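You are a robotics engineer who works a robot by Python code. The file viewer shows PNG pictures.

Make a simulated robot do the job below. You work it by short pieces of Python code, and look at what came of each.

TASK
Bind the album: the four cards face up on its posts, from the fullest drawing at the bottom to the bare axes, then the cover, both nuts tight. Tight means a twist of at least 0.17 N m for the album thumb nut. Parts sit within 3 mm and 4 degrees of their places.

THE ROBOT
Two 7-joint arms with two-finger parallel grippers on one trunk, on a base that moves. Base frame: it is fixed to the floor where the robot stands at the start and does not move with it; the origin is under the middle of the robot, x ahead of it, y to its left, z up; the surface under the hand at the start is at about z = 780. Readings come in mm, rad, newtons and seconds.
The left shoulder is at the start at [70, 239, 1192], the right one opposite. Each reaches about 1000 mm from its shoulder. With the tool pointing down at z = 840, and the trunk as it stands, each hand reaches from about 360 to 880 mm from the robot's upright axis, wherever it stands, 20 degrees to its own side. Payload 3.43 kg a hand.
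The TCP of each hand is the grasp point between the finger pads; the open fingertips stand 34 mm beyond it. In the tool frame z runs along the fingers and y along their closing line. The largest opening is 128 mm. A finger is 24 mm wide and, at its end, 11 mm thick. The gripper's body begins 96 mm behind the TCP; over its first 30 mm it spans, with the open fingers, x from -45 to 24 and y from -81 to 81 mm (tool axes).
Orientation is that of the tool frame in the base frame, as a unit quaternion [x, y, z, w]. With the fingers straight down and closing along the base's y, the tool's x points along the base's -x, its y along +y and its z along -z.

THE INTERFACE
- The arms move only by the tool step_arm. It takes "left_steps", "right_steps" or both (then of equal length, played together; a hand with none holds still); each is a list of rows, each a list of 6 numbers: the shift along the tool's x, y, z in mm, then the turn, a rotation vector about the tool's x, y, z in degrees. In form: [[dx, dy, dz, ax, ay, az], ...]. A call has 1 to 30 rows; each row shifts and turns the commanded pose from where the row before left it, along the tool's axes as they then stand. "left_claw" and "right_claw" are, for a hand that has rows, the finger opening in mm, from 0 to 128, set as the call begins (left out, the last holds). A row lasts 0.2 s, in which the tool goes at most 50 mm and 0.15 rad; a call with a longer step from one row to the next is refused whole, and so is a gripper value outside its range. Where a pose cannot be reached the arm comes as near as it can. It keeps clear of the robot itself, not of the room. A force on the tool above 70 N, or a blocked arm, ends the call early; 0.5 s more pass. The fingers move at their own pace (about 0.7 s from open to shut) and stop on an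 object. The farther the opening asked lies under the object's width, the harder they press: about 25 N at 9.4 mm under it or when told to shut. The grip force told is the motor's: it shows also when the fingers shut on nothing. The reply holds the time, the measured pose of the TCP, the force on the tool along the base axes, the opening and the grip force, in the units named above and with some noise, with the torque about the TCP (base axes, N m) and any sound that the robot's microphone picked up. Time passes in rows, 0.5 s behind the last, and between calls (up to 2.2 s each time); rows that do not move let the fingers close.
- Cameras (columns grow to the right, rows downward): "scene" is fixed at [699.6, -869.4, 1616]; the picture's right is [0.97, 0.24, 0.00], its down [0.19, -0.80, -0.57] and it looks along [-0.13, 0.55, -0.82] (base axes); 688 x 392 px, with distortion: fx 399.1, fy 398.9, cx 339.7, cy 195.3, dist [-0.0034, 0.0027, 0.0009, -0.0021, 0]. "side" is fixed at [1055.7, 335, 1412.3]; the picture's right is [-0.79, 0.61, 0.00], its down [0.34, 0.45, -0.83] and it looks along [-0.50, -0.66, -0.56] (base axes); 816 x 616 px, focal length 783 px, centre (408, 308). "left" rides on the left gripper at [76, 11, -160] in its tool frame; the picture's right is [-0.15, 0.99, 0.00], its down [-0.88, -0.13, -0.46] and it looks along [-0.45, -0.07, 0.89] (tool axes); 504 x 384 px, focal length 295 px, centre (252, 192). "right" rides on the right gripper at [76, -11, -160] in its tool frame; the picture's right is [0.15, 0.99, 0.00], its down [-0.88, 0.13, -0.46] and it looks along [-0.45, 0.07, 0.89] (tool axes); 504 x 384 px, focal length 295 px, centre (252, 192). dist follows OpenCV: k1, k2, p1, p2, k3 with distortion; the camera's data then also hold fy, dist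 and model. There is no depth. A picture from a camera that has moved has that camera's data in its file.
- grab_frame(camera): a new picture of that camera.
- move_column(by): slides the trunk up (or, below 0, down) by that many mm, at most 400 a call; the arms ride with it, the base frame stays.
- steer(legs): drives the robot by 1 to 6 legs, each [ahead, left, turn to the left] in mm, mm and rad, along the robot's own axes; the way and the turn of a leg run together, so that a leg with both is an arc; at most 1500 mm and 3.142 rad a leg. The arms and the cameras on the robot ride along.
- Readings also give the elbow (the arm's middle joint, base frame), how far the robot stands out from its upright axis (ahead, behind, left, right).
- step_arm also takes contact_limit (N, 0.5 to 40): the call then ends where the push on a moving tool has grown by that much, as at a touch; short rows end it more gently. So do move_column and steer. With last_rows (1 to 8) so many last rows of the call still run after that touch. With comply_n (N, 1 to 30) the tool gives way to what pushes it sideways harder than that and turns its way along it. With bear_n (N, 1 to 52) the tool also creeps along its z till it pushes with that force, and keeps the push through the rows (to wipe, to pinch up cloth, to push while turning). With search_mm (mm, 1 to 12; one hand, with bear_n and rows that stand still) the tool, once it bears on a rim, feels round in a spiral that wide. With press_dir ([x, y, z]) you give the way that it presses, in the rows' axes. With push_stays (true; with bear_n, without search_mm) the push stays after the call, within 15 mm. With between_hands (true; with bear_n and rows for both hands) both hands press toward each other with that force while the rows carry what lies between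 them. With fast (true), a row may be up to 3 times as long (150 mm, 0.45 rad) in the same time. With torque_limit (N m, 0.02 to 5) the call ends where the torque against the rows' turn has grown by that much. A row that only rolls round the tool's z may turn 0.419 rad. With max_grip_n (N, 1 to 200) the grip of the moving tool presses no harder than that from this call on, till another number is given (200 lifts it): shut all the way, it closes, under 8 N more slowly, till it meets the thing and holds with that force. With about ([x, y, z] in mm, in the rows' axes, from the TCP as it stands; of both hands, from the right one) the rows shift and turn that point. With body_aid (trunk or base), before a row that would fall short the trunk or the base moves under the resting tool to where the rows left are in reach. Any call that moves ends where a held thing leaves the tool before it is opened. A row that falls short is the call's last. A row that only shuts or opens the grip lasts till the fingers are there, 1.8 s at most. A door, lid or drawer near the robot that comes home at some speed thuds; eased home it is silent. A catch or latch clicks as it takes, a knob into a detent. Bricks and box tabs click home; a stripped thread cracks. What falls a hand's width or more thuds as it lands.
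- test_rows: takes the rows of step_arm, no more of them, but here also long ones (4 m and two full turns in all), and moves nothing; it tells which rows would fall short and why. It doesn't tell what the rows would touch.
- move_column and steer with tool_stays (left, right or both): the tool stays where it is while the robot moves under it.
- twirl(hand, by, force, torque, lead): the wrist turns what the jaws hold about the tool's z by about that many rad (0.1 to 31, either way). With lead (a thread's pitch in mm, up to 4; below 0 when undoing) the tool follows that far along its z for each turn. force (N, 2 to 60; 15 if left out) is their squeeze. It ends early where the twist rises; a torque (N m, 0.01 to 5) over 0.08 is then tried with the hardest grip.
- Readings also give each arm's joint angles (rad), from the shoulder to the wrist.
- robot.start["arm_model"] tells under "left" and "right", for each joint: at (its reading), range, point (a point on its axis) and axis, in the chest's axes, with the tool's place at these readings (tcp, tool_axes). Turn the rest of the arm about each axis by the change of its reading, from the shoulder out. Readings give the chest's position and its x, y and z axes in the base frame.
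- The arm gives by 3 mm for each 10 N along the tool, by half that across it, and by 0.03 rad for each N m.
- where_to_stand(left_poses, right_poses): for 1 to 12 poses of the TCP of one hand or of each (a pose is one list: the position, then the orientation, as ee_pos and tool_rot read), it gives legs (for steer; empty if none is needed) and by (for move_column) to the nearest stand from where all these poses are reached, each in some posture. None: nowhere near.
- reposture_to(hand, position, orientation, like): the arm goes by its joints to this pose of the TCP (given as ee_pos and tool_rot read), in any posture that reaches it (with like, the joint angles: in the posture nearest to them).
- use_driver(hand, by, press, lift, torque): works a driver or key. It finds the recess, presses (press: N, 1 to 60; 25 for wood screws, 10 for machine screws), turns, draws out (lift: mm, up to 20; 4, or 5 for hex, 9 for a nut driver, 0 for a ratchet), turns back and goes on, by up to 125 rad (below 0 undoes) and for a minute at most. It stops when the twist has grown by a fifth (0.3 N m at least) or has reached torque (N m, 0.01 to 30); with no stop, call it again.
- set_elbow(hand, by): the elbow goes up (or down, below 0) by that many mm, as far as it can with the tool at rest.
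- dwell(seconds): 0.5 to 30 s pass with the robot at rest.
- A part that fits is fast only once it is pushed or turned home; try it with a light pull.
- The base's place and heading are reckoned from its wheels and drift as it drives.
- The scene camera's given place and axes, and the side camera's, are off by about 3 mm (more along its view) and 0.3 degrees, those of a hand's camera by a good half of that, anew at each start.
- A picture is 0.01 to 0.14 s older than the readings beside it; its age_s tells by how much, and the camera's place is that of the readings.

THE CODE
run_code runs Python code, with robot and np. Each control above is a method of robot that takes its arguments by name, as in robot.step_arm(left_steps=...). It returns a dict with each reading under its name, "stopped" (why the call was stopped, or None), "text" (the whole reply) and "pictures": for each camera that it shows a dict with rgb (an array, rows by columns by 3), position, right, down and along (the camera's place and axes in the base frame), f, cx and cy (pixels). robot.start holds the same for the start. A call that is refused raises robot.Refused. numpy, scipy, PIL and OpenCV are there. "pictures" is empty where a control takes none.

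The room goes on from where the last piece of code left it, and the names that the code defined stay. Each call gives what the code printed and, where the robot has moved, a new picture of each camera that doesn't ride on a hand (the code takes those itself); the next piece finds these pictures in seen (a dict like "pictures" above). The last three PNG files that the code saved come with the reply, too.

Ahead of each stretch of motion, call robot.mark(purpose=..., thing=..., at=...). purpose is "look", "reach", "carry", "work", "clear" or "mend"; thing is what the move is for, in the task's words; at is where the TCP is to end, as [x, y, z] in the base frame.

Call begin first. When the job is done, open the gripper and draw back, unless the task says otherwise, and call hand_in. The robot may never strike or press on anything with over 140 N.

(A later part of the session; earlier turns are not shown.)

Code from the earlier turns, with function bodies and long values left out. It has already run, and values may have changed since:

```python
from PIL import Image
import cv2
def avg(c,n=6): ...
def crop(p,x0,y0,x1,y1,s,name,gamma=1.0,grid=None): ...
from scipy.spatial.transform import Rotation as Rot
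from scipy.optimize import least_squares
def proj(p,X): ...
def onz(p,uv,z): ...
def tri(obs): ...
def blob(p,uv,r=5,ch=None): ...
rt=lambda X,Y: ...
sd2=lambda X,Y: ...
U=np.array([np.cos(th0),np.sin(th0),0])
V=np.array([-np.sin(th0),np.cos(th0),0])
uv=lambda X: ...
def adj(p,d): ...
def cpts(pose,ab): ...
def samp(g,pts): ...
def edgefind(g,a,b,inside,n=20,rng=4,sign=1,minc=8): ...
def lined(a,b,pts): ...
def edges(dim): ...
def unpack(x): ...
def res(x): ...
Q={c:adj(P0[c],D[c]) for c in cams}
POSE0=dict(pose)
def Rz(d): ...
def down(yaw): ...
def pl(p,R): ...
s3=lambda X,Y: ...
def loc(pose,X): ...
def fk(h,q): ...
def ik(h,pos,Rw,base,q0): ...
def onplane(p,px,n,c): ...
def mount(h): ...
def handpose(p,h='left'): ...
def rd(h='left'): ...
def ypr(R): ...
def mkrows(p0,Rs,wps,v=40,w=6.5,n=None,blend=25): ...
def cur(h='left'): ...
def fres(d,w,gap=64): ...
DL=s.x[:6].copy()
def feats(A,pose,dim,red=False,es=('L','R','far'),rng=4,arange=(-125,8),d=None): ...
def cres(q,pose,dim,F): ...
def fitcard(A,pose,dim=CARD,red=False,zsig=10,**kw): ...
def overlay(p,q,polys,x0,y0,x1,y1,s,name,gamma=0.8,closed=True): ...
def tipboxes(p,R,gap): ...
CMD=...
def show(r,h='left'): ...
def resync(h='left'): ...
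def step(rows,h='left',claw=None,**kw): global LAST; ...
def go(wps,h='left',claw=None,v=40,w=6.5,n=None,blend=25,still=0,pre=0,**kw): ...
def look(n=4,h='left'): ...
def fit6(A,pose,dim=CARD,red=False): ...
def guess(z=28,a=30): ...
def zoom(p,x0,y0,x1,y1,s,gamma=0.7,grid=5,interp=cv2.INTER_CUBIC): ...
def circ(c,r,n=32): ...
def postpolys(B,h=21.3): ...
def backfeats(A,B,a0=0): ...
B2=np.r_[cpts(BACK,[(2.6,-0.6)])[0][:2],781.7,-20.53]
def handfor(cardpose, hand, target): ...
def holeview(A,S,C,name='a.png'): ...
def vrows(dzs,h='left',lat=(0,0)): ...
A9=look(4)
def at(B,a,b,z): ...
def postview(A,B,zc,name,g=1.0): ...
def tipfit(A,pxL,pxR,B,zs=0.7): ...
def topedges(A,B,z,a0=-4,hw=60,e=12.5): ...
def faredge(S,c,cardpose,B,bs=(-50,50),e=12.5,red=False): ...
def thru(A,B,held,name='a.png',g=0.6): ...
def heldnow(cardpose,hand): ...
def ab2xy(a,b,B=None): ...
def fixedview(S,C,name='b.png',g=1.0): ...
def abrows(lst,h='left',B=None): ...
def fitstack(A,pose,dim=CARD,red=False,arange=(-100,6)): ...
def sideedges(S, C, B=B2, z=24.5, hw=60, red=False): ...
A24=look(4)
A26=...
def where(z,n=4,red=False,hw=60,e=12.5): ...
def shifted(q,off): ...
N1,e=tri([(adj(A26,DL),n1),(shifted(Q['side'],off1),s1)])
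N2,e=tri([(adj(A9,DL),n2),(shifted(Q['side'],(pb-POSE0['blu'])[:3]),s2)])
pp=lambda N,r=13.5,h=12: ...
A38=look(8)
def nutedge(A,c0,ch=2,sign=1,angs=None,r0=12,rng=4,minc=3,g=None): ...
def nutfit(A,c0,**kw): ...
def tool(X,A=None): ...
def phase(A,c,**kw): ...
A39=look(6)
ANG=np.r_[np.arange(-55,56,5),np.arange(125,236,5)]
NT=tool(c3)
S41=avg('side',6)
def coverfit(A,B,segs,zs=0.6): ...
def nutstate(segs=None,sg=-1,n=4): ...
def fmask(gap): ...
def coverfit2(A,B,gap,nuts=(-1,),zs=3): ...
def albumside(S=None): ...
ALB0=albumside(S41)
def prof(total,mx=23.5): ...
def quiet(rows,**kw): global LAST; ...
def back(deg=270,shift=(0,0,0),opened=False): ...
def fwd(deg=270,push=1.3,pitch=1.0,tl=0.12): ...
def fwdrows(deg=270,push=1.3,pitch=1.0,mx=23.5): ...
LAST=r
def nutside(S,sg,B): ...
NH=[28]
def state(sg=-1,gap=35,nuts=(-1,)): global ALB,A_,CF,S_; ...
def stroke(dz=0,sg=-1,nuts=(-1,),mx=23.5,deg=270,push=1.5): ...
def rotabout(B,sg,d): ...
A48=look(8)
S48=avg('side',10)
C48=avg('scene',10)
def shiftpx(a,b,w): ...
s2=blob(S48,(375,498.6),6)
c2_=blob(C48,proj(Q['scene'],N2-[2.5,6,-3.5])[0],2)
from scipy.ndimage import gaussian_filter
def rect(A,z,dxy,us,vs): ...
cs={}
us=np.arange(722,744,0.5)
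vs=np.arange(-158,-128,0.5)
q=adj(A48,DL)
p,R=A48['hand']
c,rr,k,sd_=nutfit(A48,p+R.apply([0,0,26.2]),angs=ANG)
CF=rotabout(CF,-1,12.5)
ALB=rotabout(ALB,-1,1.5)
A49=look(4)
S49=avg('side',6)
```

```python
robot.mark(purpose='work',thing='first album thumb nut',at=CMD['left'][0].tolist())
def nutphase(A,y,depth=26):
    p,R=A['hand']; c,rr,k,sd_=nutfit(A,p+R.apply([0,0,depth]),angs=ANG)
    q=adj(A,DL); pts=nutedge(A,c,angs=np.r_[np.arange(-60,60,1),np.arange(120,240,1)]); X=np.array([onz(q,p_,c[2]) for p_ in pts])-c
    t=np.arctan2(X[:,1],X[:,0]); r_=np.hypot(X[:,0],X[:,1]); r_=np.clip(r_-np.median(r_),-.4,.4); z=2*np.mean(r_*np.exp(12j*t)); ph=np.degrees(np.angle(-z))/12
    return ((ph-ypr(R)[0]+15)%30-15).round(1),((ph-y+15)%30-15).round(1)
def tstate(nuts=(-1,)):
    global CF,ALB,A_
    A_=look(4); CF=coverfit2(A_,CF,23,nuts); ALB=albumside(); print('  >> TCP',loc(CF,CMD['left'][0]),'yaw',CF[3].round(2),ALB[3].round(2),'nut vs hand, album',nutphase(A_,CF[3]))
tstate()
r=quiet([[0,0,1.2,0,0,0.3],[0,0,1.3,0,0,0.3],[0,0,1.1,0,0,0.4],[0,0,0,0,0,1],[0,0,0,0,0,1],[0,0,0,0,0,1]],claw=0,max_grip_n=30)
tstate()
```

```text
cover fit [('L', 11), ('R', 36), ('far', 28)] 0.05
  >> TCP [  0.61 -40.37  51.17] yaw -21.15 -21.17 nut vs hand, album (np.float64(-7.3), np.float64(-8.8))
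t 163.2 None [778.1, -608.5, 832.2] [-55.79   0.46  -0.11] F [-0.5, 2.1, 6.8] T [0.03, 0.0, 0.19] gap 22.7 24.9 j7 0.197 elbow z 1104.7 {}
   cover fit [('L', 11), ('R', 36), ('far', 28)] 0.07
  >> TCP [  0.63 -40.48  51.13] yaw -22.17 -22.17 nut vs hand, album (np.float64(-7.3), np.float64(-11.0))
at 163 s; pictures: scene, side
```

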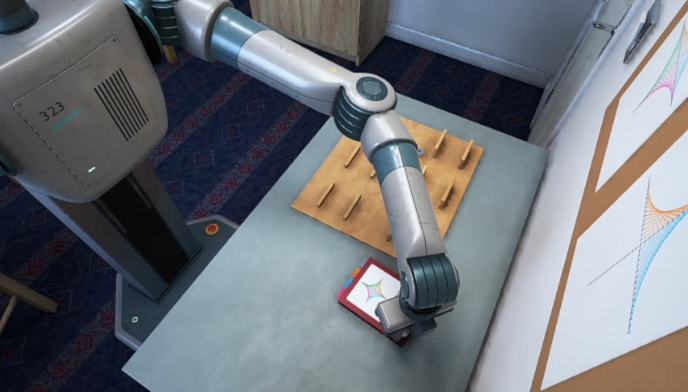

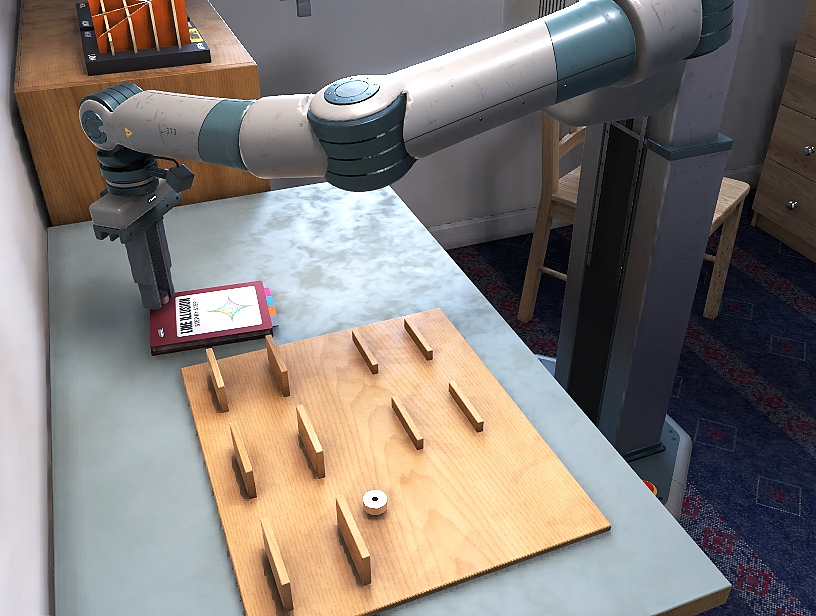

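```python
r=quiet([[0,0,1.8,0,0,0],[0,0,1.8,0,0,0],[0.]*6]+[[0,0,0,0,0,a] for a in [1,2,2,2,1]])
tstate()
```

```text
t 165.3 None [777.8, -608.4, 831.8] [-63.6   -0.06  -0.1 ] F [-0.3, 1.2, 14.0] T [0.03, -0.07, 0.22] gap 22.7 24.7 j7 0.066 elbow z 1105.9 {}
   cover fit [('L', 8), ('R', 35), ('far', 30)] 0.05
  >> TCP [  0.42 -40.3   50.79] yaw -22.35 -22.52 nut vs hand, album (np.float64(-5.4), np.float64(13.4))
at 165 s; pictures: scene, side
```

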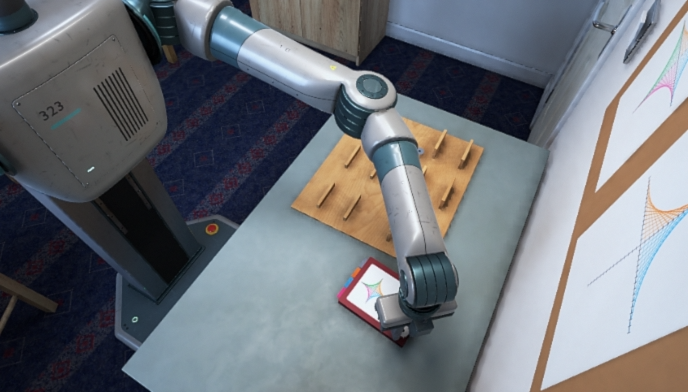

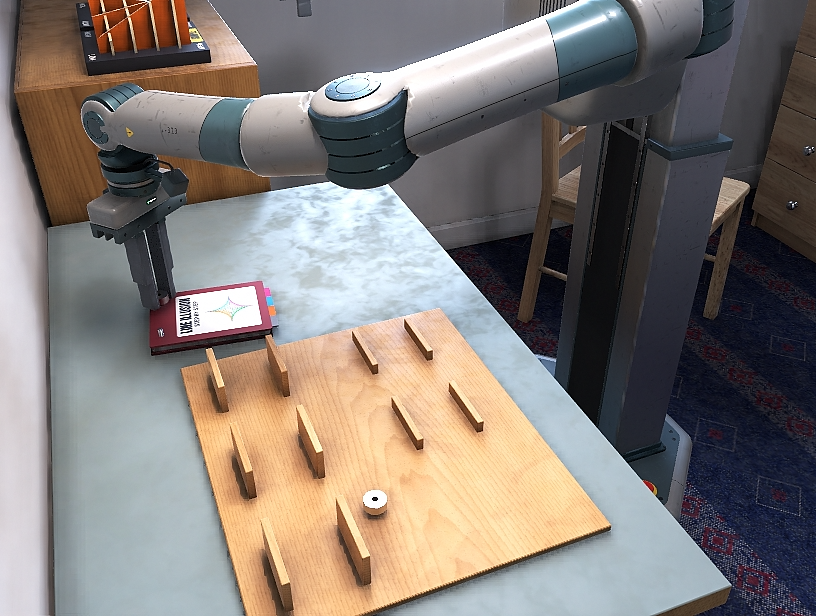

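```python
r=quiet([[0,0,0,0,0,a] for a in [1,2,2,2,2,1]])
tstate()
def tq(n=3):
    global LAST
    T=[]
    for i in range(n):
        r=robot.dwell(seconds=0.5); LAST=r; T.append(r['left_wrist_torque'][2])
    print('Tz at rest',T,r.get('left_mean force'))
tq(2)
```

```text
t 166.8 None [778.1, -608.6, 832.6] [-73.58   0.07   0.09] F [1.6, -0.3, 14.6] T [0.03, 0.0, 0.32] gap 22.3 24.4 j7 -0.106 elbow z 1106.7 {}
   cover fit [('L', 6), ('R', 33), ('far', 30)] 0.07
  >> TCP [  0.36 -40.38  50.56] yaw -24.34 -24.24 nut vs hand, album (np.float64(-4.6), np.float64(6.2))
Tz at rest [0.23, 0.17] [0.68, 0.17, 13.8]
at 168 s; pictures: scene, side
```

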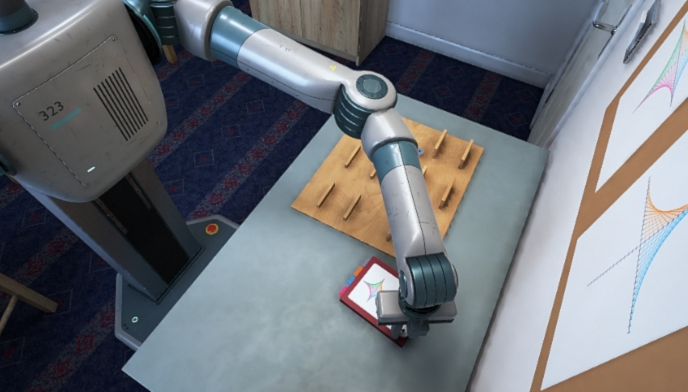

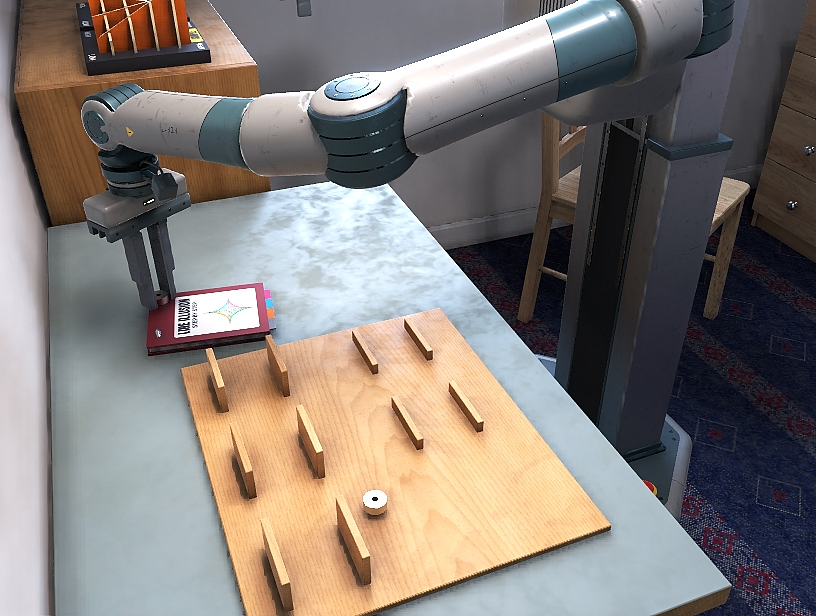

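```python
r=quiet([[0,0,-2.4,0,0,-0.2],[0,0,-2.6,0,0,-0.2],[0,0,-2.0,0,0,-0.2],[0,0,0,0,0,-1],[0,0,0,0,0,-2],[0,0,0,0,0,-1]])
tstate()
robot.mark(purpose='clear',thing='first album thumb nut',at=(CMD['left'][0]+[0,0,50]).tolist())
r=quiet([[0.]*6],claw=44)
assert r['left_finger_gap']>38
A50=look(4); CF=coverfit2(A50,CF,44); print(CF,albumside()); CFR=CF.copy()
p,R=CMD['left']
N2=np.array([751.8,-120.3,800.0]); hov=N2+[0,0,43]
robot.mark(purpose='reach',thing='second album thumb nut',at=(N2+[0,0,27]).tolist())
w1=p.copy(); w1[2]=888; w2=hov.copy(); w2[2]=890
go([(w1,R),(w2,down(-18)),(hov,down(-18))],v=42,blend=24,still=2)
A51=look(8); S51=avg('side',6); C51=avg('scene',6)
c,rr,n,sd_=nutfit(A51,N2); ph=phase(A51,c); print(c,rr,n,sd_,ph[12])
crop(A51,170,90,330,220,7,'a.png',0.7,10)
fixedview(S51,C51,g=0.7)
```

```text
t 169.3 None [776.6, -608.6, 833.3] [-69.96   0.35  -0.1 ] F [0.5, 0.8, 0.5] T [-0.01, -0.01, -0.06] gap 22.8 24.4 j7 -0.035 elbow z 1107.6 {}
   cover fit [('L', 6), ('R', 34), ('far', 30)] 0.08
  >> TCP [  0.52 -40.33  50.48] yaw -21.28 -21.26 nut vs hand, album (np.float64(-5.2), np.float64(6.1))
t 170.1 None [776.5, -608.4, 833.6] [-69.89   0.32   0.06] F [-0.2, -1.1, 1.2] T [0.01, 0.03, -0.01] gap 44.3 0.2 j7 -0.035 elbow z 1107.6 {}
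   cover fit [('L', 6), ('R', 31), ('far', 26)] 0.05
[ 791.22 -570.34  782.15  -21.18] [ 792.95 -569.1   781.7   -21.31]
t 174.5 stopped None pos [749.7, -118.2, 841.5] ypr [-17.72   0.19  -0.26] F [-0.4, -0.1, 0.2] [0.38, -0.07, -0.05] T [-0.01, 0.0, -0.01] gap 44.3 grip 0.1 q [1.285, 1.173, -1.484, 1.667, 1.449, -1.405, 0.457]
  cmd [ 751.8 -120.3  843. ] [-18.   0.   0.] read-cmd [-2.1  2.1 -1.5] [-0.19  0.26  0.28] cam-cmd [-1.97  1.66  0.29] [-0.16  0.34  0.27]
[ 752.72 -121.23  800.  ] 12.313434639821727 60 0.15791277456418285 (np.float64(0.158), np.float64(-9.7))
at 175 s; pictures: scene, side, a.png, b.png
```

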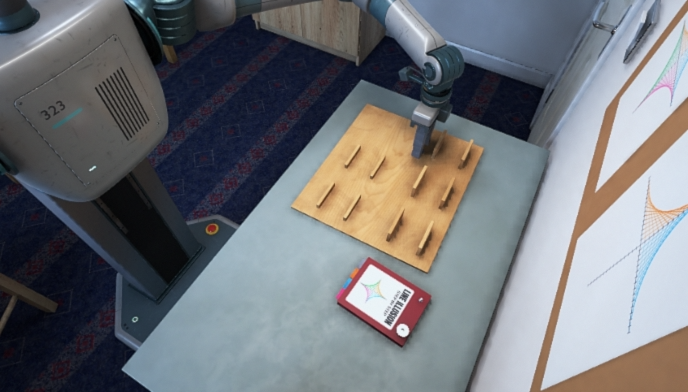

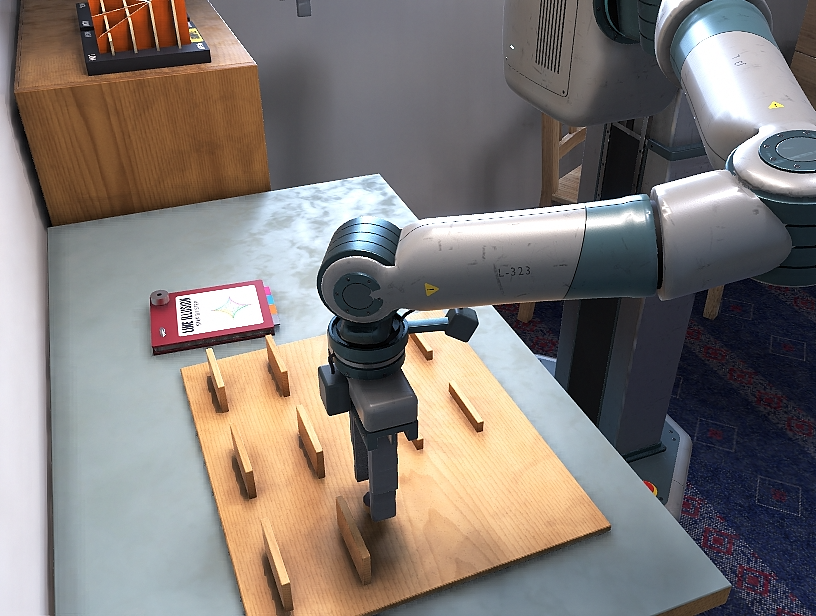

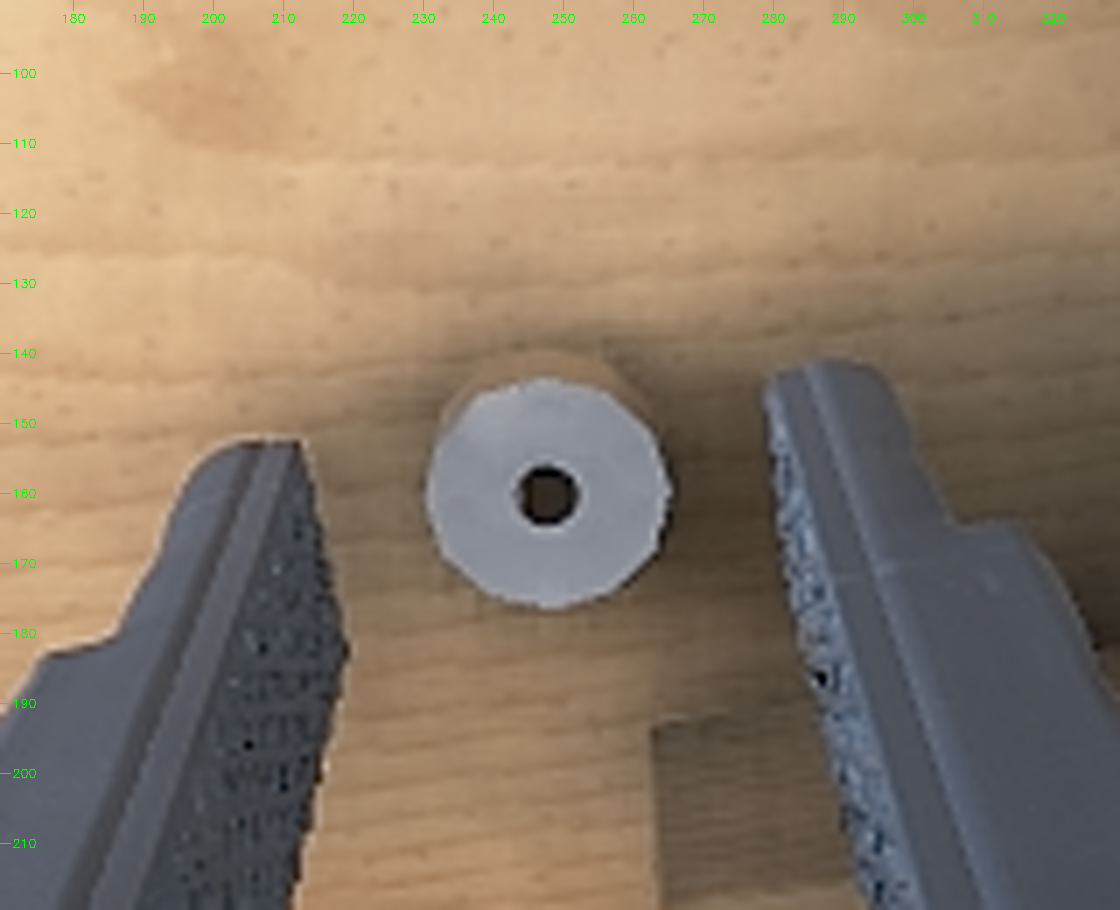

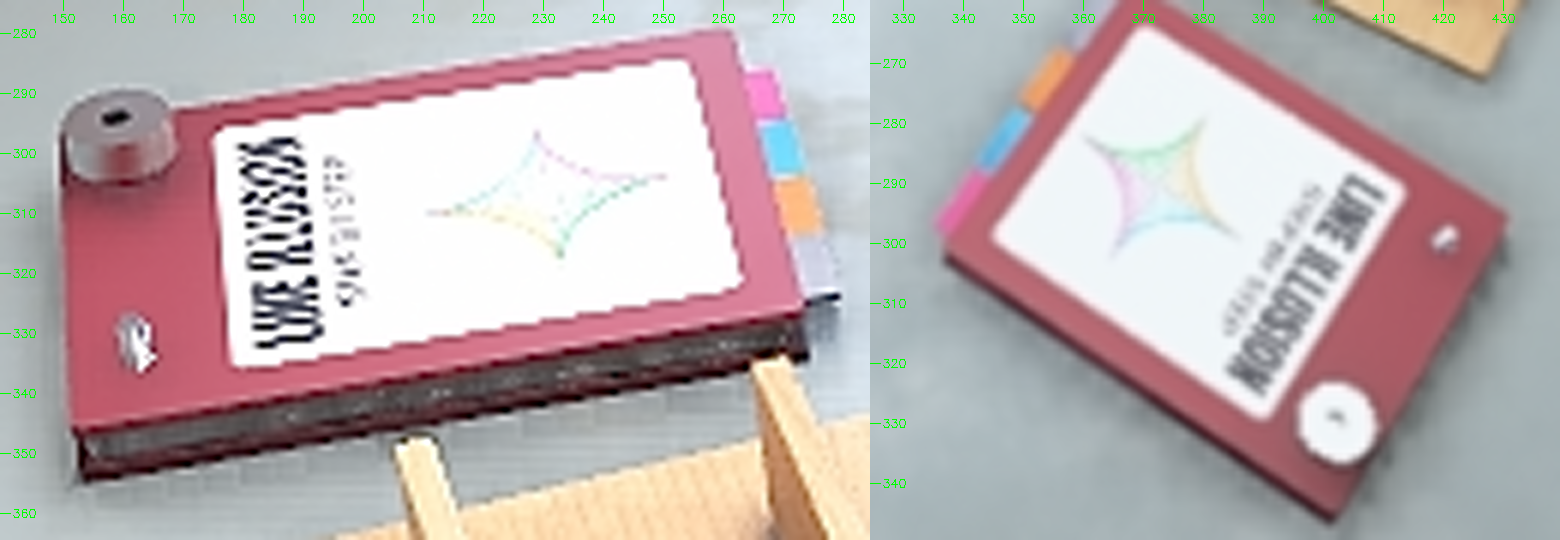

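```python
c,rr,n,sd_=nutfit(A51,np.r_[c[:2],801.2]); print(c,rr)
go([(c+[0,0,27.3],down(-9.7))],v=7,w=4,still=1)
A52=look(6); c2,rr,n,sd_=nutfit(A52,c); e=tool(c2); print(c2,rr,n,sd_,e,phase(A52,c2)[12])
if abs(e[0])<0.7 and abs(e[1])<1.5:
    r=step([[0.]*6],claw=0,max_grip_n=20)
    A53=look(6); c3,rr,n,sd_=nutfit(A53,c2,angs=ANG); NT=tool(c3); print(c3,rr,n,sd_,NT)
    crop(A53,170,90,330,220,7,'a.png',0.7,10)
```

```text
[ 752.32 -121.02  801.2 ] 12.240078027851462
t 176.1 stopped None pos [750.6, -119.5, 826.6] ypr [-9.52  0.55 -0.28] F [-0.6, -0.6, 0.0] None T [0.01, 0.02, 0.01] gap 44.3 grip 0.0 q [1.257, 1.161, -1.482, 1.651, 1.435, -1.384, 0.6]
  cmd [ 752.32 -121.02  828.5 ] [-9.7  0.   0. ] read-cmd [-1.72  1.52 -1.9 ] [-0.18  0.59  0.18] cam-cmd [-1.57  0.46 -0.78] [-0.19  0.45  0.2 ]
[ 752.63 -120.18  801.2 ] 12.315309776683636 60 0.15497576063658192 [-0.17  0.88 27.3 ] (np.float64(0.179), np.float64(-9.6))
t 177.2 stopped None pos [750.2, -121.6, 827.1] ypr [-9.52  0.45 -0.15] F [-0.4, -0.4, -0.3] [0.06, -0.23, -0.14] T [-0.03, 0.0, -0.01] gap 24.1 grip 19.2 q [1.255, 1.159, -1.482, 1.651, 1.433, -1.384, 0.602]
  cmd [ 752.32 -121.02  828.5 ] [-9.7  0.   0. ] read-cmd [-2.12 -0.58 -1.4 ] [-0.08  0.47  0.18] cam-cmd [-2.24 -1.18 -2.38] [-0.07  0.4   0.2 ]
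[ 752.56 -121.15  801.2 ] 12.337906589219608 46 0.19710961256030404 [-0.26 -0.09 27.3 ]
at 177 s; pictures: scene, side, a.png
```

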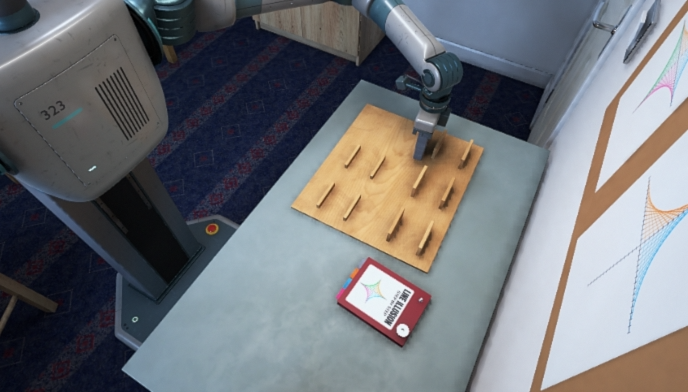

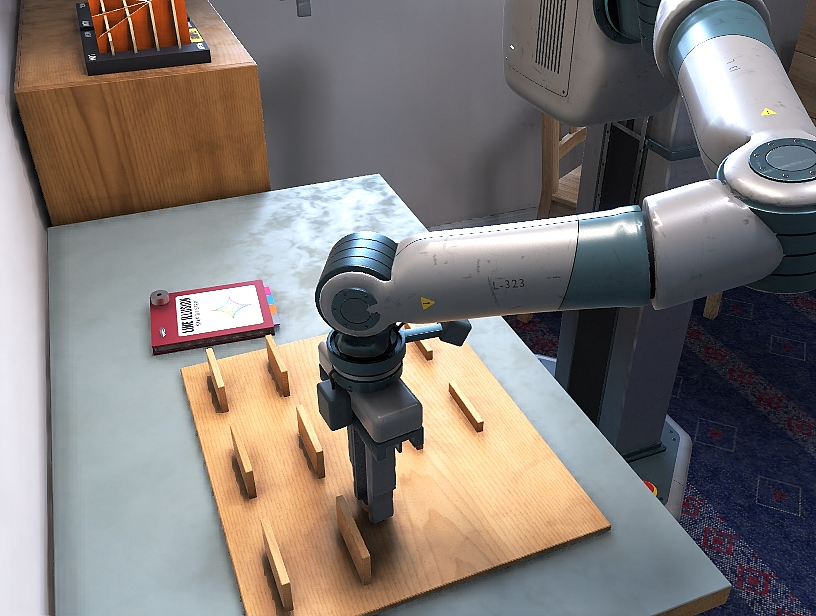

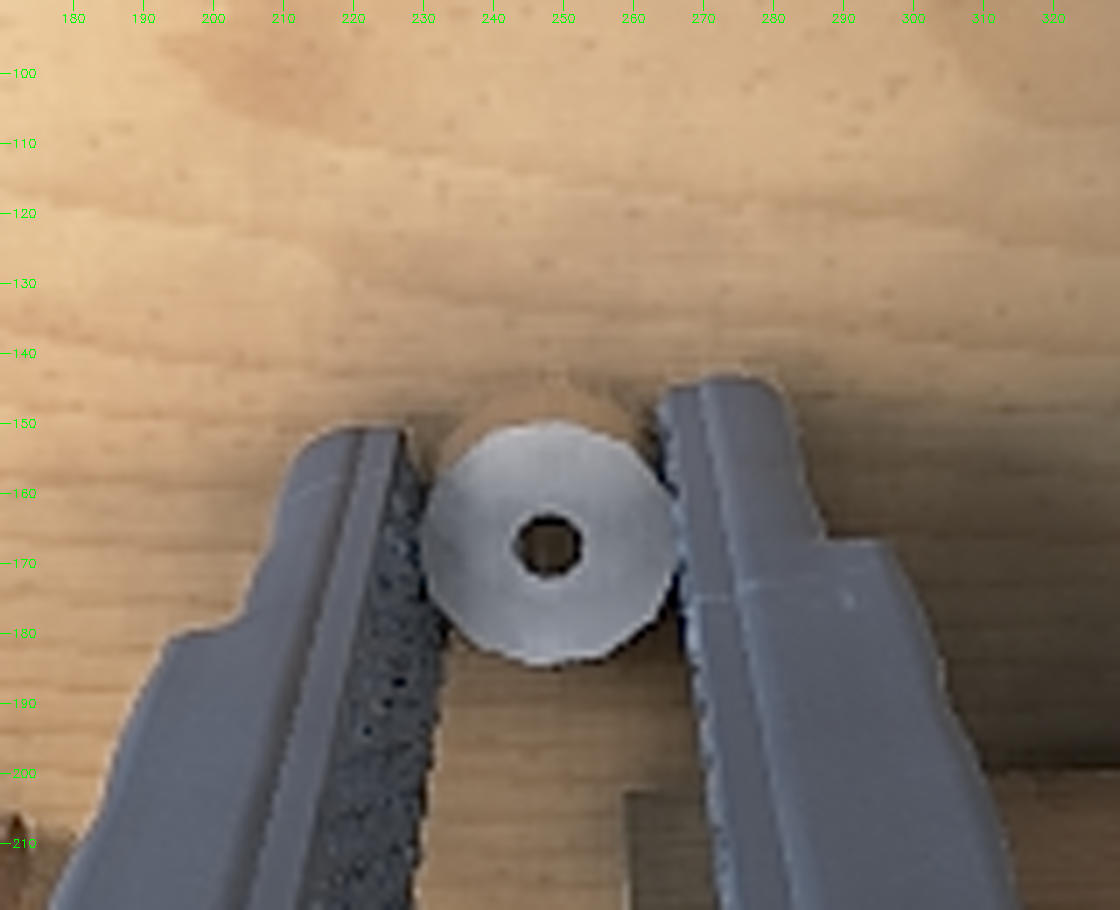

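```python
resync()
NT=np.array([0,-0.05,26.7])
BL=np.r_[cpts(CFR,[(0.5,-0.4)])[0][:2],781.9,-21.2]
via=cpts(BL,[(0,40+23,66.7)])[0]; vR=down(69)
robot.mark(purpose='carry',thing='second album thumb nut',at=cpts(BL,[(0,40,57)])[0].tolist())
p,R=CMD['left']
w1=p.copy(); w1[2]=890
w2=via.copy(); w2[2]=886
wps=[(w1,R),(w2,vR),(via,vR)]
t=robot.test_rows(left_steps=mkrows(p,R,wps,v=40,w=8))['text']; print(t); assert 'every row' in t
go(wps,v=40,w=8,blend=20,still=2)
A54=look(8); S54=avg('side',6)
CF=coverfit2(A54,CFR,24); print(CF,loc(CFR,CF[:3]))
crop(A54,0,0,504,300,2.5,'a.png',0.7,20)
BL=np.r_[cpts(CF,[(0.5,-0.4)])[0],CF[3]]
q=adj(A54,DL); pp=[circ(cpts(BL,[(0,40,z)])[0],r) for z,r in [(11,3.5),(11,3.5),(21,2.25)]]; x_,y_=np.round(proj(q,cpts(BL,[(0,40,16)]))[0]).astype(int); print(proj(q,cpts(BL,[(0,40,21)])))
Image.fromarray(np.hstack([zoom(A54,x_-14,y_-14,x_+14,y_+14,20),overlay(A54,q,pp,x_-14,y_-14,x_+14,y_+14,20,None)])).save('b.png')
Image.fromarray(zoom(S54,130,305,195,365,14)).save('c.png')
```

```text
every row is in reach
t 181.4 stopped None pos [815.1, -513.0, 849.5] ypr [68.81  0.07 -0.51] F [-0.1, 0.5, -0.3] [0.32, -0.05, -0.42] T [0.03, -0.01, 0.02] gap 24.1 grip 19.6 q [1.353, 0.349, -1.443, 1.18, 1.354, -1.529, 2.29]
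  cmd [ 814.32 -512.16  848.6 ] [69.  0.  0.] read-cmd [ 0.78 -0.84  0.9 ] [-0.25 -0.45 -0.19] cam-cmd [-0.41  0.59  1.85] [-0.21 -0.43 -0.21]
   cover fit [('L', 33), ('far', 30)] 0.09
[ 790.16 -568.63  782.18  -21.04] [-1.61  1.22  0.02]
[[246.1  127.65]]
at 181 s; pictures: scene, side, a.png, b.png, c.png
```

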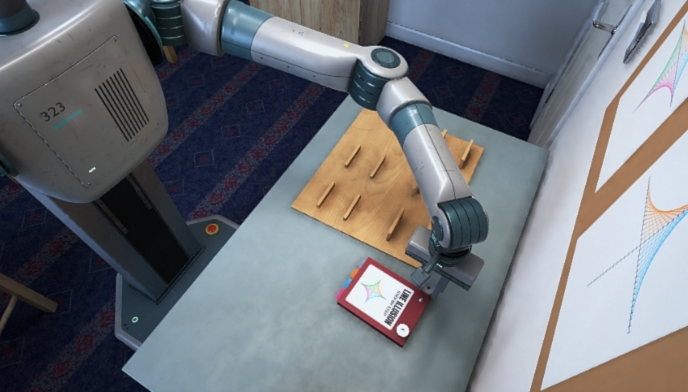

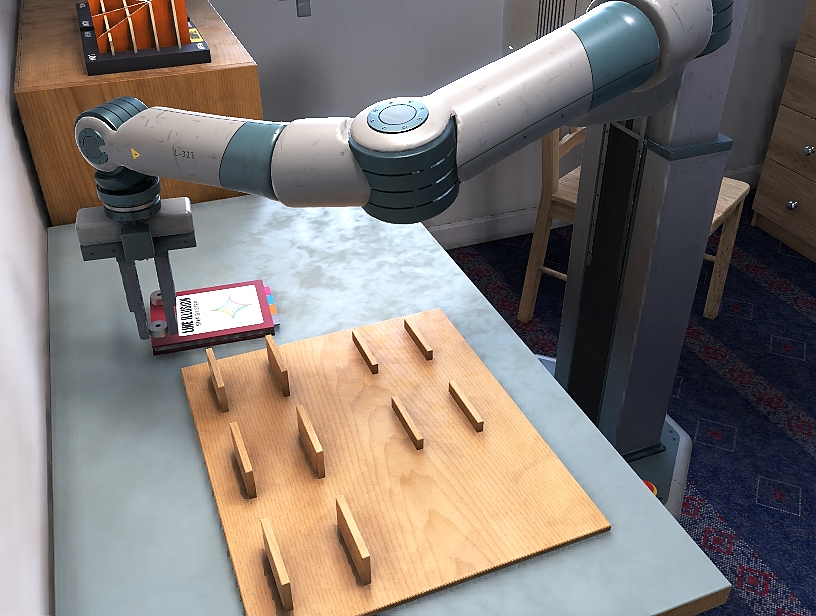

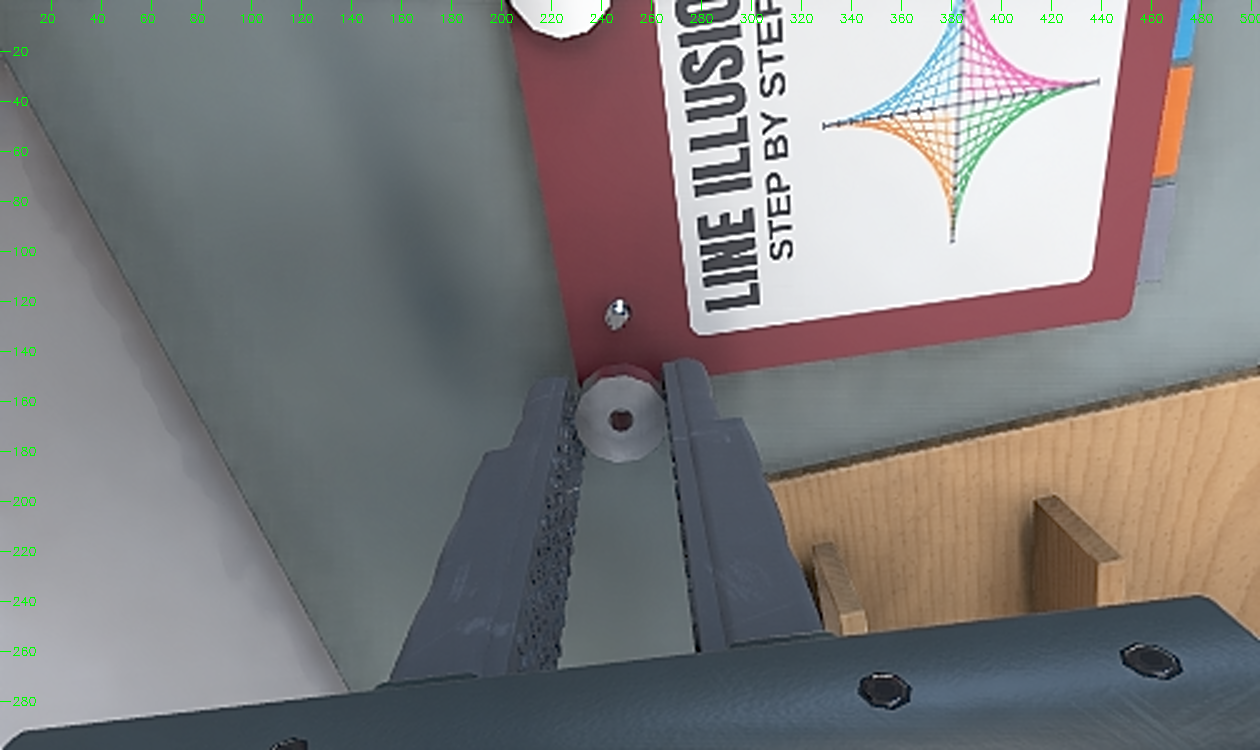

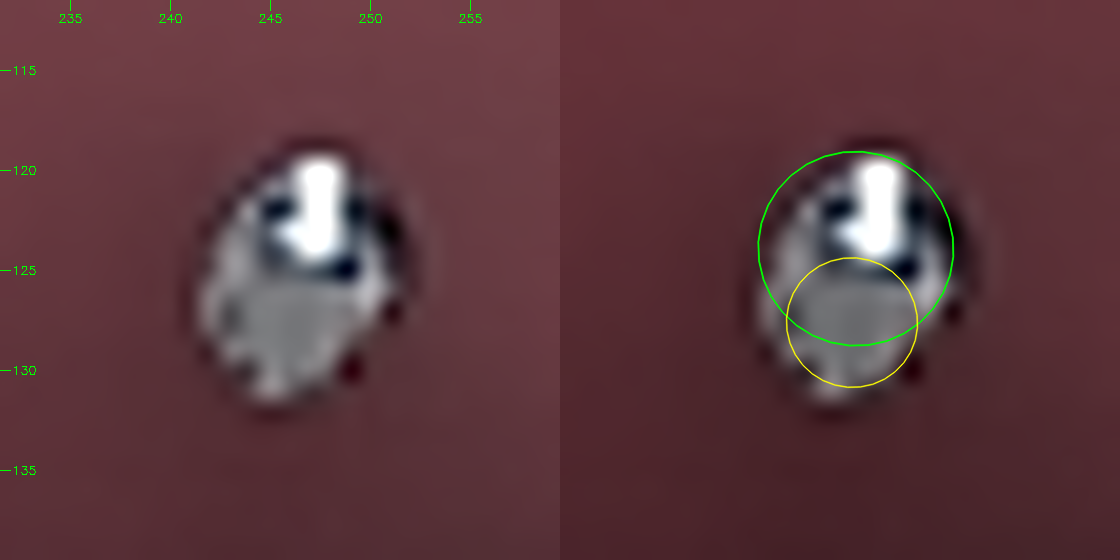

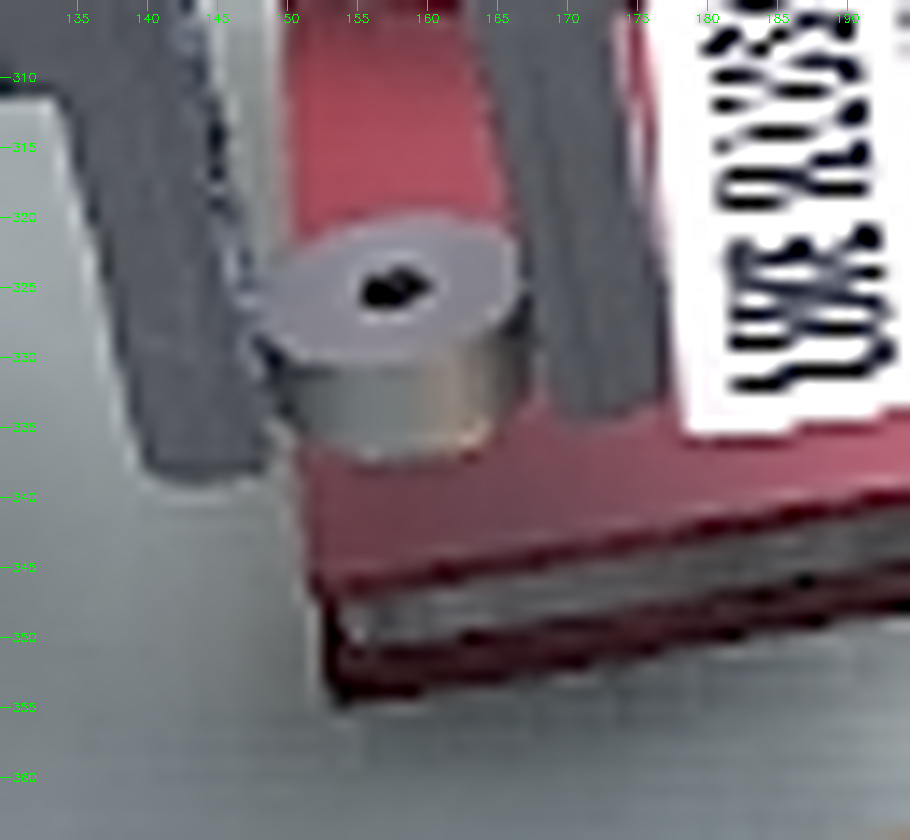

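```python
def coverfit2(A,B,gap,nuts=(-1,),zs=3):
    q=adj(A,DL); im=A['rgb']; g=im[:,:,0]+im[:,:,2]-2*im[:,:,1]; pose=at(B,0,0,11); z0=pose[2]; M=fmask(gap); dim=np.array([126,160.7,15.5])
    for sg in nuts:
        X=np.vstack([circ(cpts(B,[(0,40*sg,z)])[0],16) for z in(11,34)]); cv2.fillConvexPoly(M,cv2.convexHull(np.round(proj(q,X)).astype(np.int32)),0)
    for rng in(6,3,2):
        F=[]; ins=proj(q,cpts(pose,[(-60,0)]))[0]
        for e,ab in {'L':[(-135,63),(9,63)],'R':[(-135,-63),(9,-63)],'far':[(15.5,-57),(15.5,57)],'near':[(-145.2,-25),(-145.2,57)]}.items():
            a,b=proj(q,cpts(pose,ab)); pts=edgefind(g,a,b,ins,n=45 if e!='near' else 25,rng=rng,minc=3)
            if len(pts): pts=pts[M[np.clip(np.round(pts[:,1]).astype(int),0,383),np.clip(np.round(pts[:,0]).astype(int),0,503)]>0]
            if len(pts): F.append((e,pts))
        s=least_squares(lambda y:np.r_[cres(q,y,dim,(F,[])),(y[2]-z0)/zs,(y[:2]-B[:2])/10],pose,loss='soft_l1',f_scale=0.7); pose=s.x
    print('   cover fit',[(e,len(p)) for e,p in F],s.fun.std().round(2))
    return pose-[0,0,11,0]
CF=coverfit2(A54,CF,24); print(CF)
tip=onz(adj(A54,DL),(245.9,127.9),CF[2]+21); PL=loc(CF,tip); print(PL)
tgt=tip+[0,0,2+40.7]
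go([(tgt+[0,0,2],vR),(tgt,vR)],v=9,blend=2,still=2)
A55=look(8); S55=avg('side',6); CF=coverfit2(A55,CF,24,(-1,1)); d=loc(CF,CMD['left'][0])-PL; print(CF,d)
Image.fromarray(np.hstack([zoom(S51,135,305,185,360,12),zoom(S55,135,305,185,360,12)])).save('c.png')
```

```text
cover fit [('L', 32), ('far', 29), ('near', 20)] 0.12
[ 790.04 -568.76  782.62  -21.04]
[ 0.7  39.81 21.  ]
t 182.8 stopped None pos [805.0, -530.0, 847.3] ypr [68.81  0.07 -0.51] F [1.3, 0.5, -0.4] [-0.13, -0.03, -0.15] T [-0.01, -0.01, -0.02] gap 24.1 grip 19.1 q [1.347, 0.318, -1.442, 1.18, 1.344, -1.532, 2.32]
  cmd [ 804.98 -531.86  846.32] [69.  0.  0.] read-cmd [0.02 1.86 0.98] [-0.25 -0.45 -0.19] cam-cmd [0.34 1.15 1.66] [-0.17 -0.56 -0.26]
   cover fit [('L', 28), ('far', 26), ('near', 23)] 0.17
[ 790.12 -569.89  782.66  -21.  ] [-0.46  1.02 42.66]
at 183 s; pictures: scene, side, c.png
```

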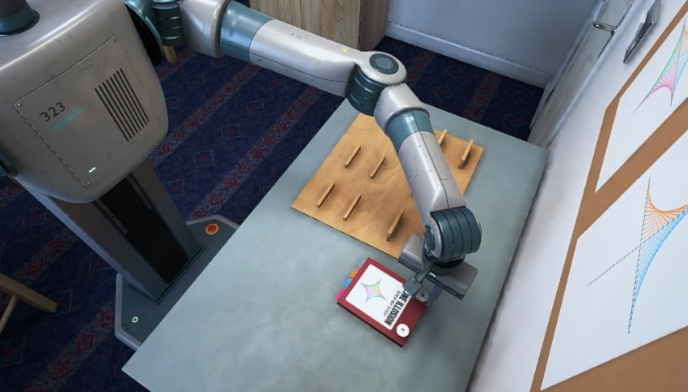

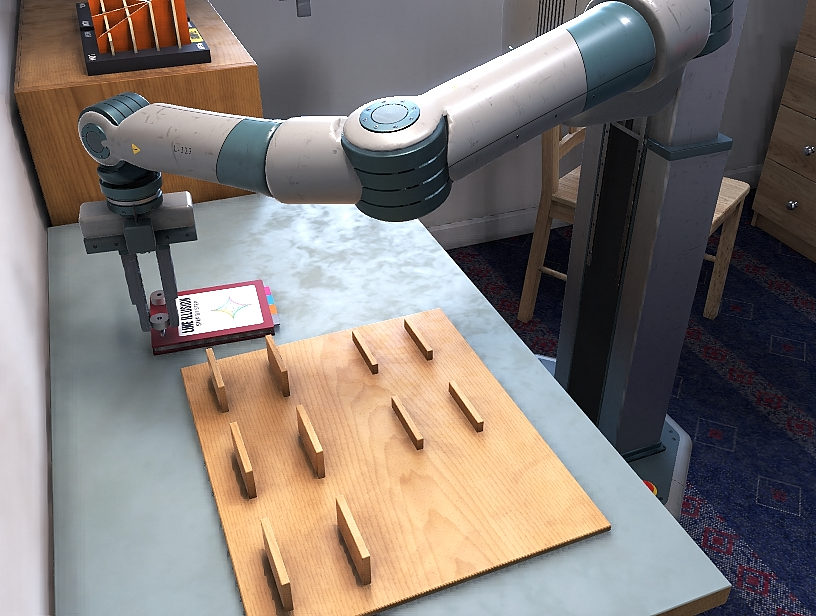

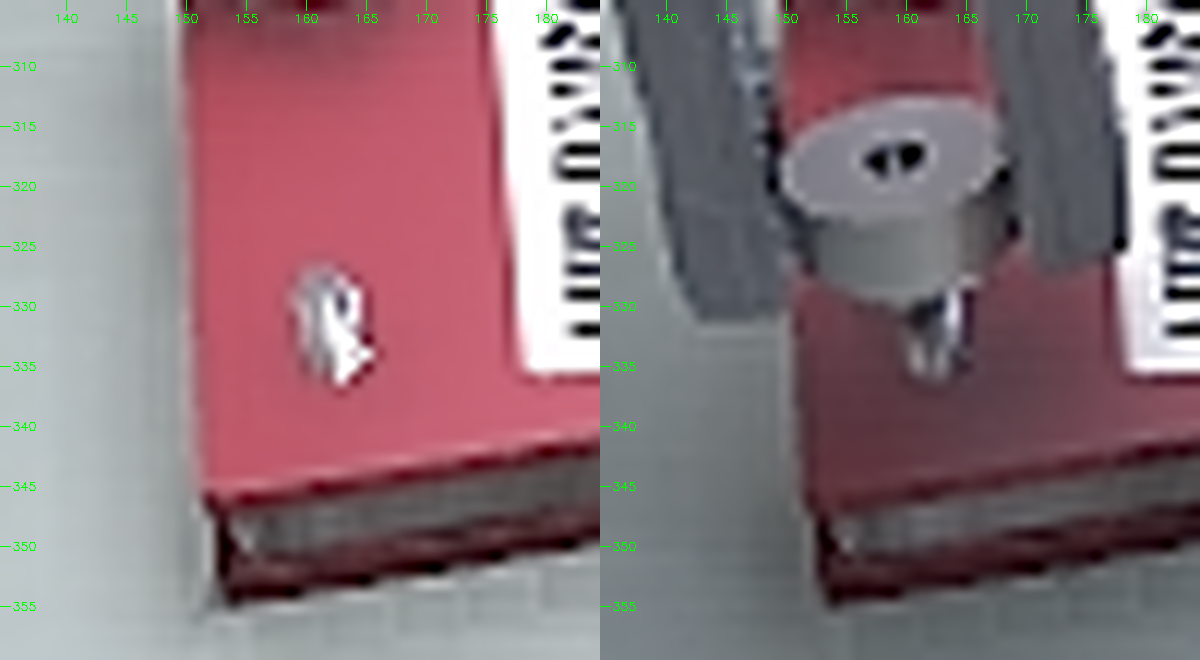

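```python
p,R=CMD['left']; nb=p+R.apply([0,0,40.7])+np.r_[ab2xy(0.4,-0.95,CF),-0.3]; R2=Rot.from_rotvec(np.radians([0.15,0.4,0]))*R; p2=nb-R2.apply([0,0,40.7])
rows=mkrows(p,R,[(p2,R2)],n=1)+[[0,0,0.9,0,0,0]]*10
r=step(rows,contact_limit=3)
A56=look(6); CF=coverfit2(A56,CF,24,(-1,1)); d=loc(CF,CMD['left'][0]); print(CF,d,d-PL)
ALB=albumside(S51); S56=avg('side',6)
Image.fromarray(np.hstack([zoom(S56,135,305,185,360,12),zoom(A56,223,140,273,195,12)])).save('c.png')
```

```text
t 185.6 stopped None pos [806.7, -532.9, 837.6] ypr [68.65 -0.1   0.35] F [1.0, 0.5, -1.0] None T [-0.02, -0.05, 0.02] gap 24.1 grip 18.9 q [1.335, 0.302, -1.442, 1.145, 1.344, -1.531, 2.302]
  cmd [ 805.24 -532.97  837.02] [69.    0.    0.43] read-cmd [1.46 0.07 0.58] [ 0.07 -0.11 -0.35] cam-cmd [0.03 1.98 1.74] [ 0.02 -0.19 -0.16]
   cover fit [('L', 28), ('far', 24), ('near', 23)] 0.12
[ 790.23 -569.83  782.04  -21.41] [ 0.51 39.79 54.97] [-0.19 -0.01 33.97]
at 186 s; pictures: scene, side, c.png
```

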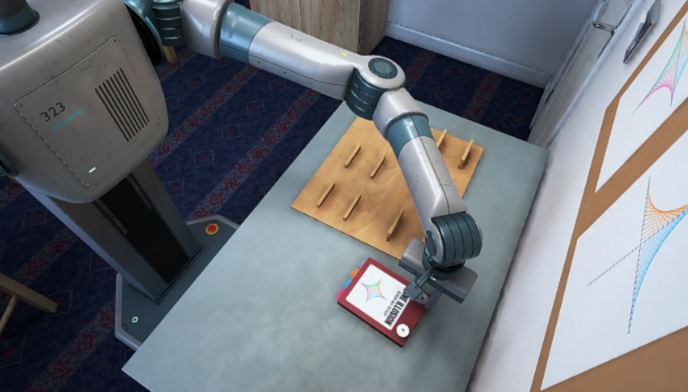

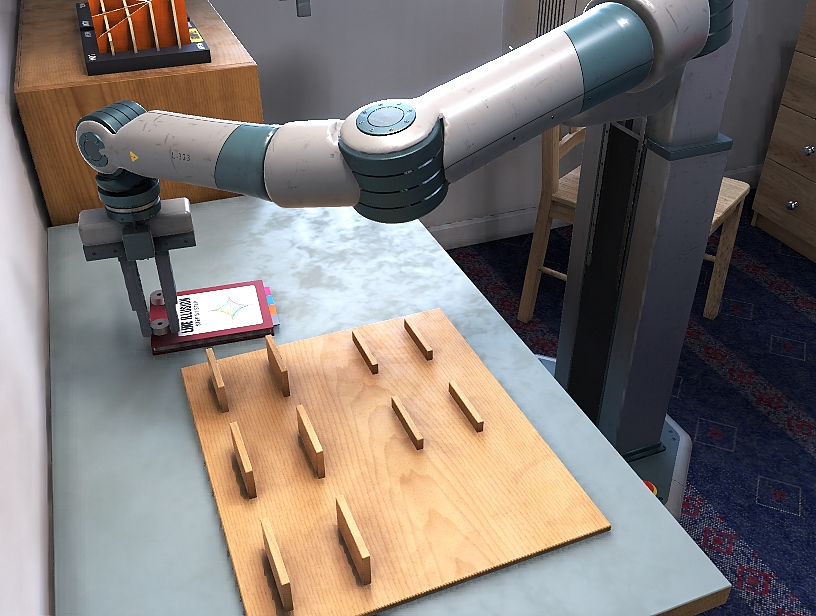

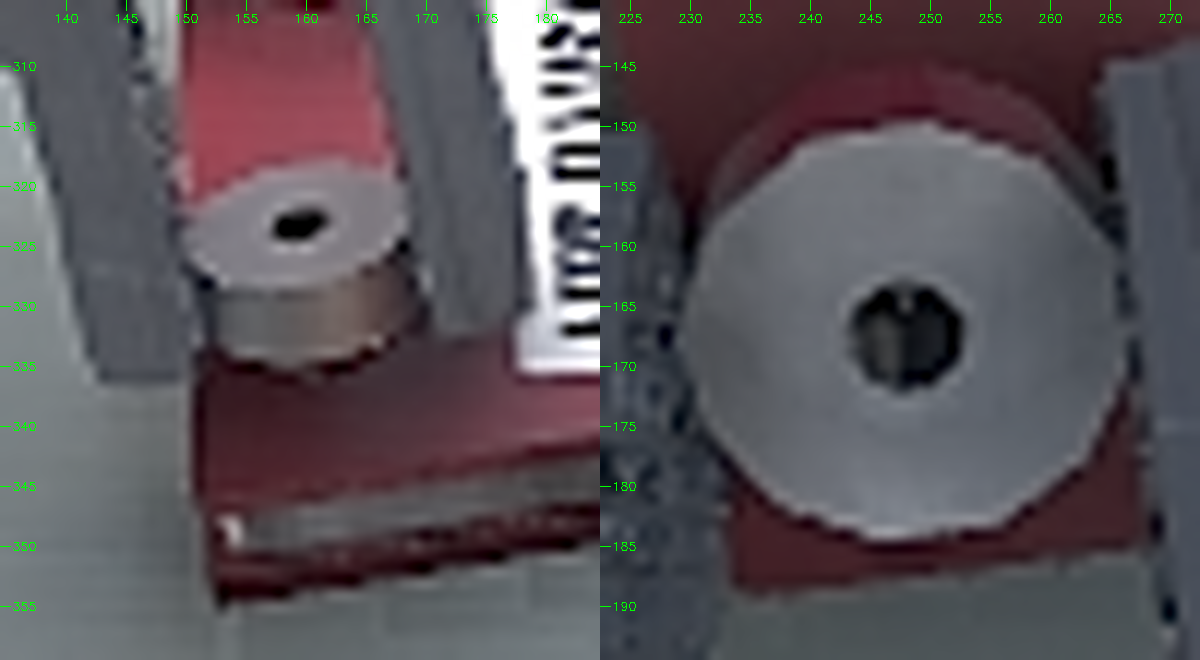

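```python
r=step([[0,0,0.6,0,0,0]]*6,contact_limit=2.5)
A57=look(6); CF=coverfit2(A57,CF,24,(-1,1)); d=loc(CF,CMD['left'][0]); print(CF,d,d-PL)
S57=avg('side',8)
def nutsides(S):
    # centre of each nut's top face in the side view, from its bore
    off=(B2-POSE0['back'])[:3]; q=shifted(Q['side'],off); B=albumside(S); out=[]
    for sg,h0 in((-1,25),(1,NH[0])):
        ax=cpts(B,[(-0.3,40*sg-0.3,0)])[0]; c=proj(q,ax+[0,0,h0])[0]; x0,y0=np.round(c).astype(int)
        w=S['rgb'][y0-3:y0+4,x0-5:x0+6].mean(2); d=np.clip(0.75*np.median(w)-w,0,None); yy,xx=np.mgrid[-3:4,-5:6]
        px=np.array([x0+(d*xx).sum()/d.sum(),y0+(d*yy).sum()/d.sum()])
        zs=np.arange(15,40,0.05); e=np.linalg.norm(proj(q,ax+np.outer(zs,[0,0,1]))-px,axis=1); out.append(zs[e.argmin()])
    print('  nut tops (side)',np.round(out,2),'album',B); return out[1]-out[0]
NH[0]=28.5; nutsides(S56); nutsides(S57)
Image.fromarray(np.hstack([zoom(S57,135,280,185,360,9),zoom(A57,213,125,283,205,9)])).save('c.png')
```

```text
t 187.1 stopped stopped in row 5 (left hand): the force on the tool changed by as much as was asked; the commanded pose now lies on the row's line, as far along as the tool got pos [806.8, -533.0, 837.6] ypr [68.65 -0.1   0.35] F [-0.7, 0.1, 0.1] None T [-0.02, -0.04, -0.05] gap 24.1 grip 19.2 q [1.335, 0.3, -1.44, 1.141, 1.344, -1.532, 2.299]
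   stopped in row 5 (left hand) the force on the tool changed by as much as was asked; the commanded pose now lies on the row's line, as far along as the tool got
  cmd [ 806.37 -532.44  837.93] [68.7  -0.1   0.33] read-cmd [ 0.43 -0.56 -0.33] [ 0.01  0.02 -0.05] cam-cmd [-1.01  1.31  0.76] [-0.01 -0.03  0.08]
   cover fit [('L', 28), ('far', 24), ('near', 23)] 0.1
[ 791.36 -569.04  782.6   -21.65] [ 0.44 39.56 55.33] [-0.25 -0.25 34.33]
  nut tops (side) [25.15 29.25] album [ 793.94 -568.62  781.7   -21.04]
  nut tops (side) [25.  29.2] album [ 793.93 -568.71  781.7   -21.1 ]
at 187 s; pictures: scene, side, c.png
```

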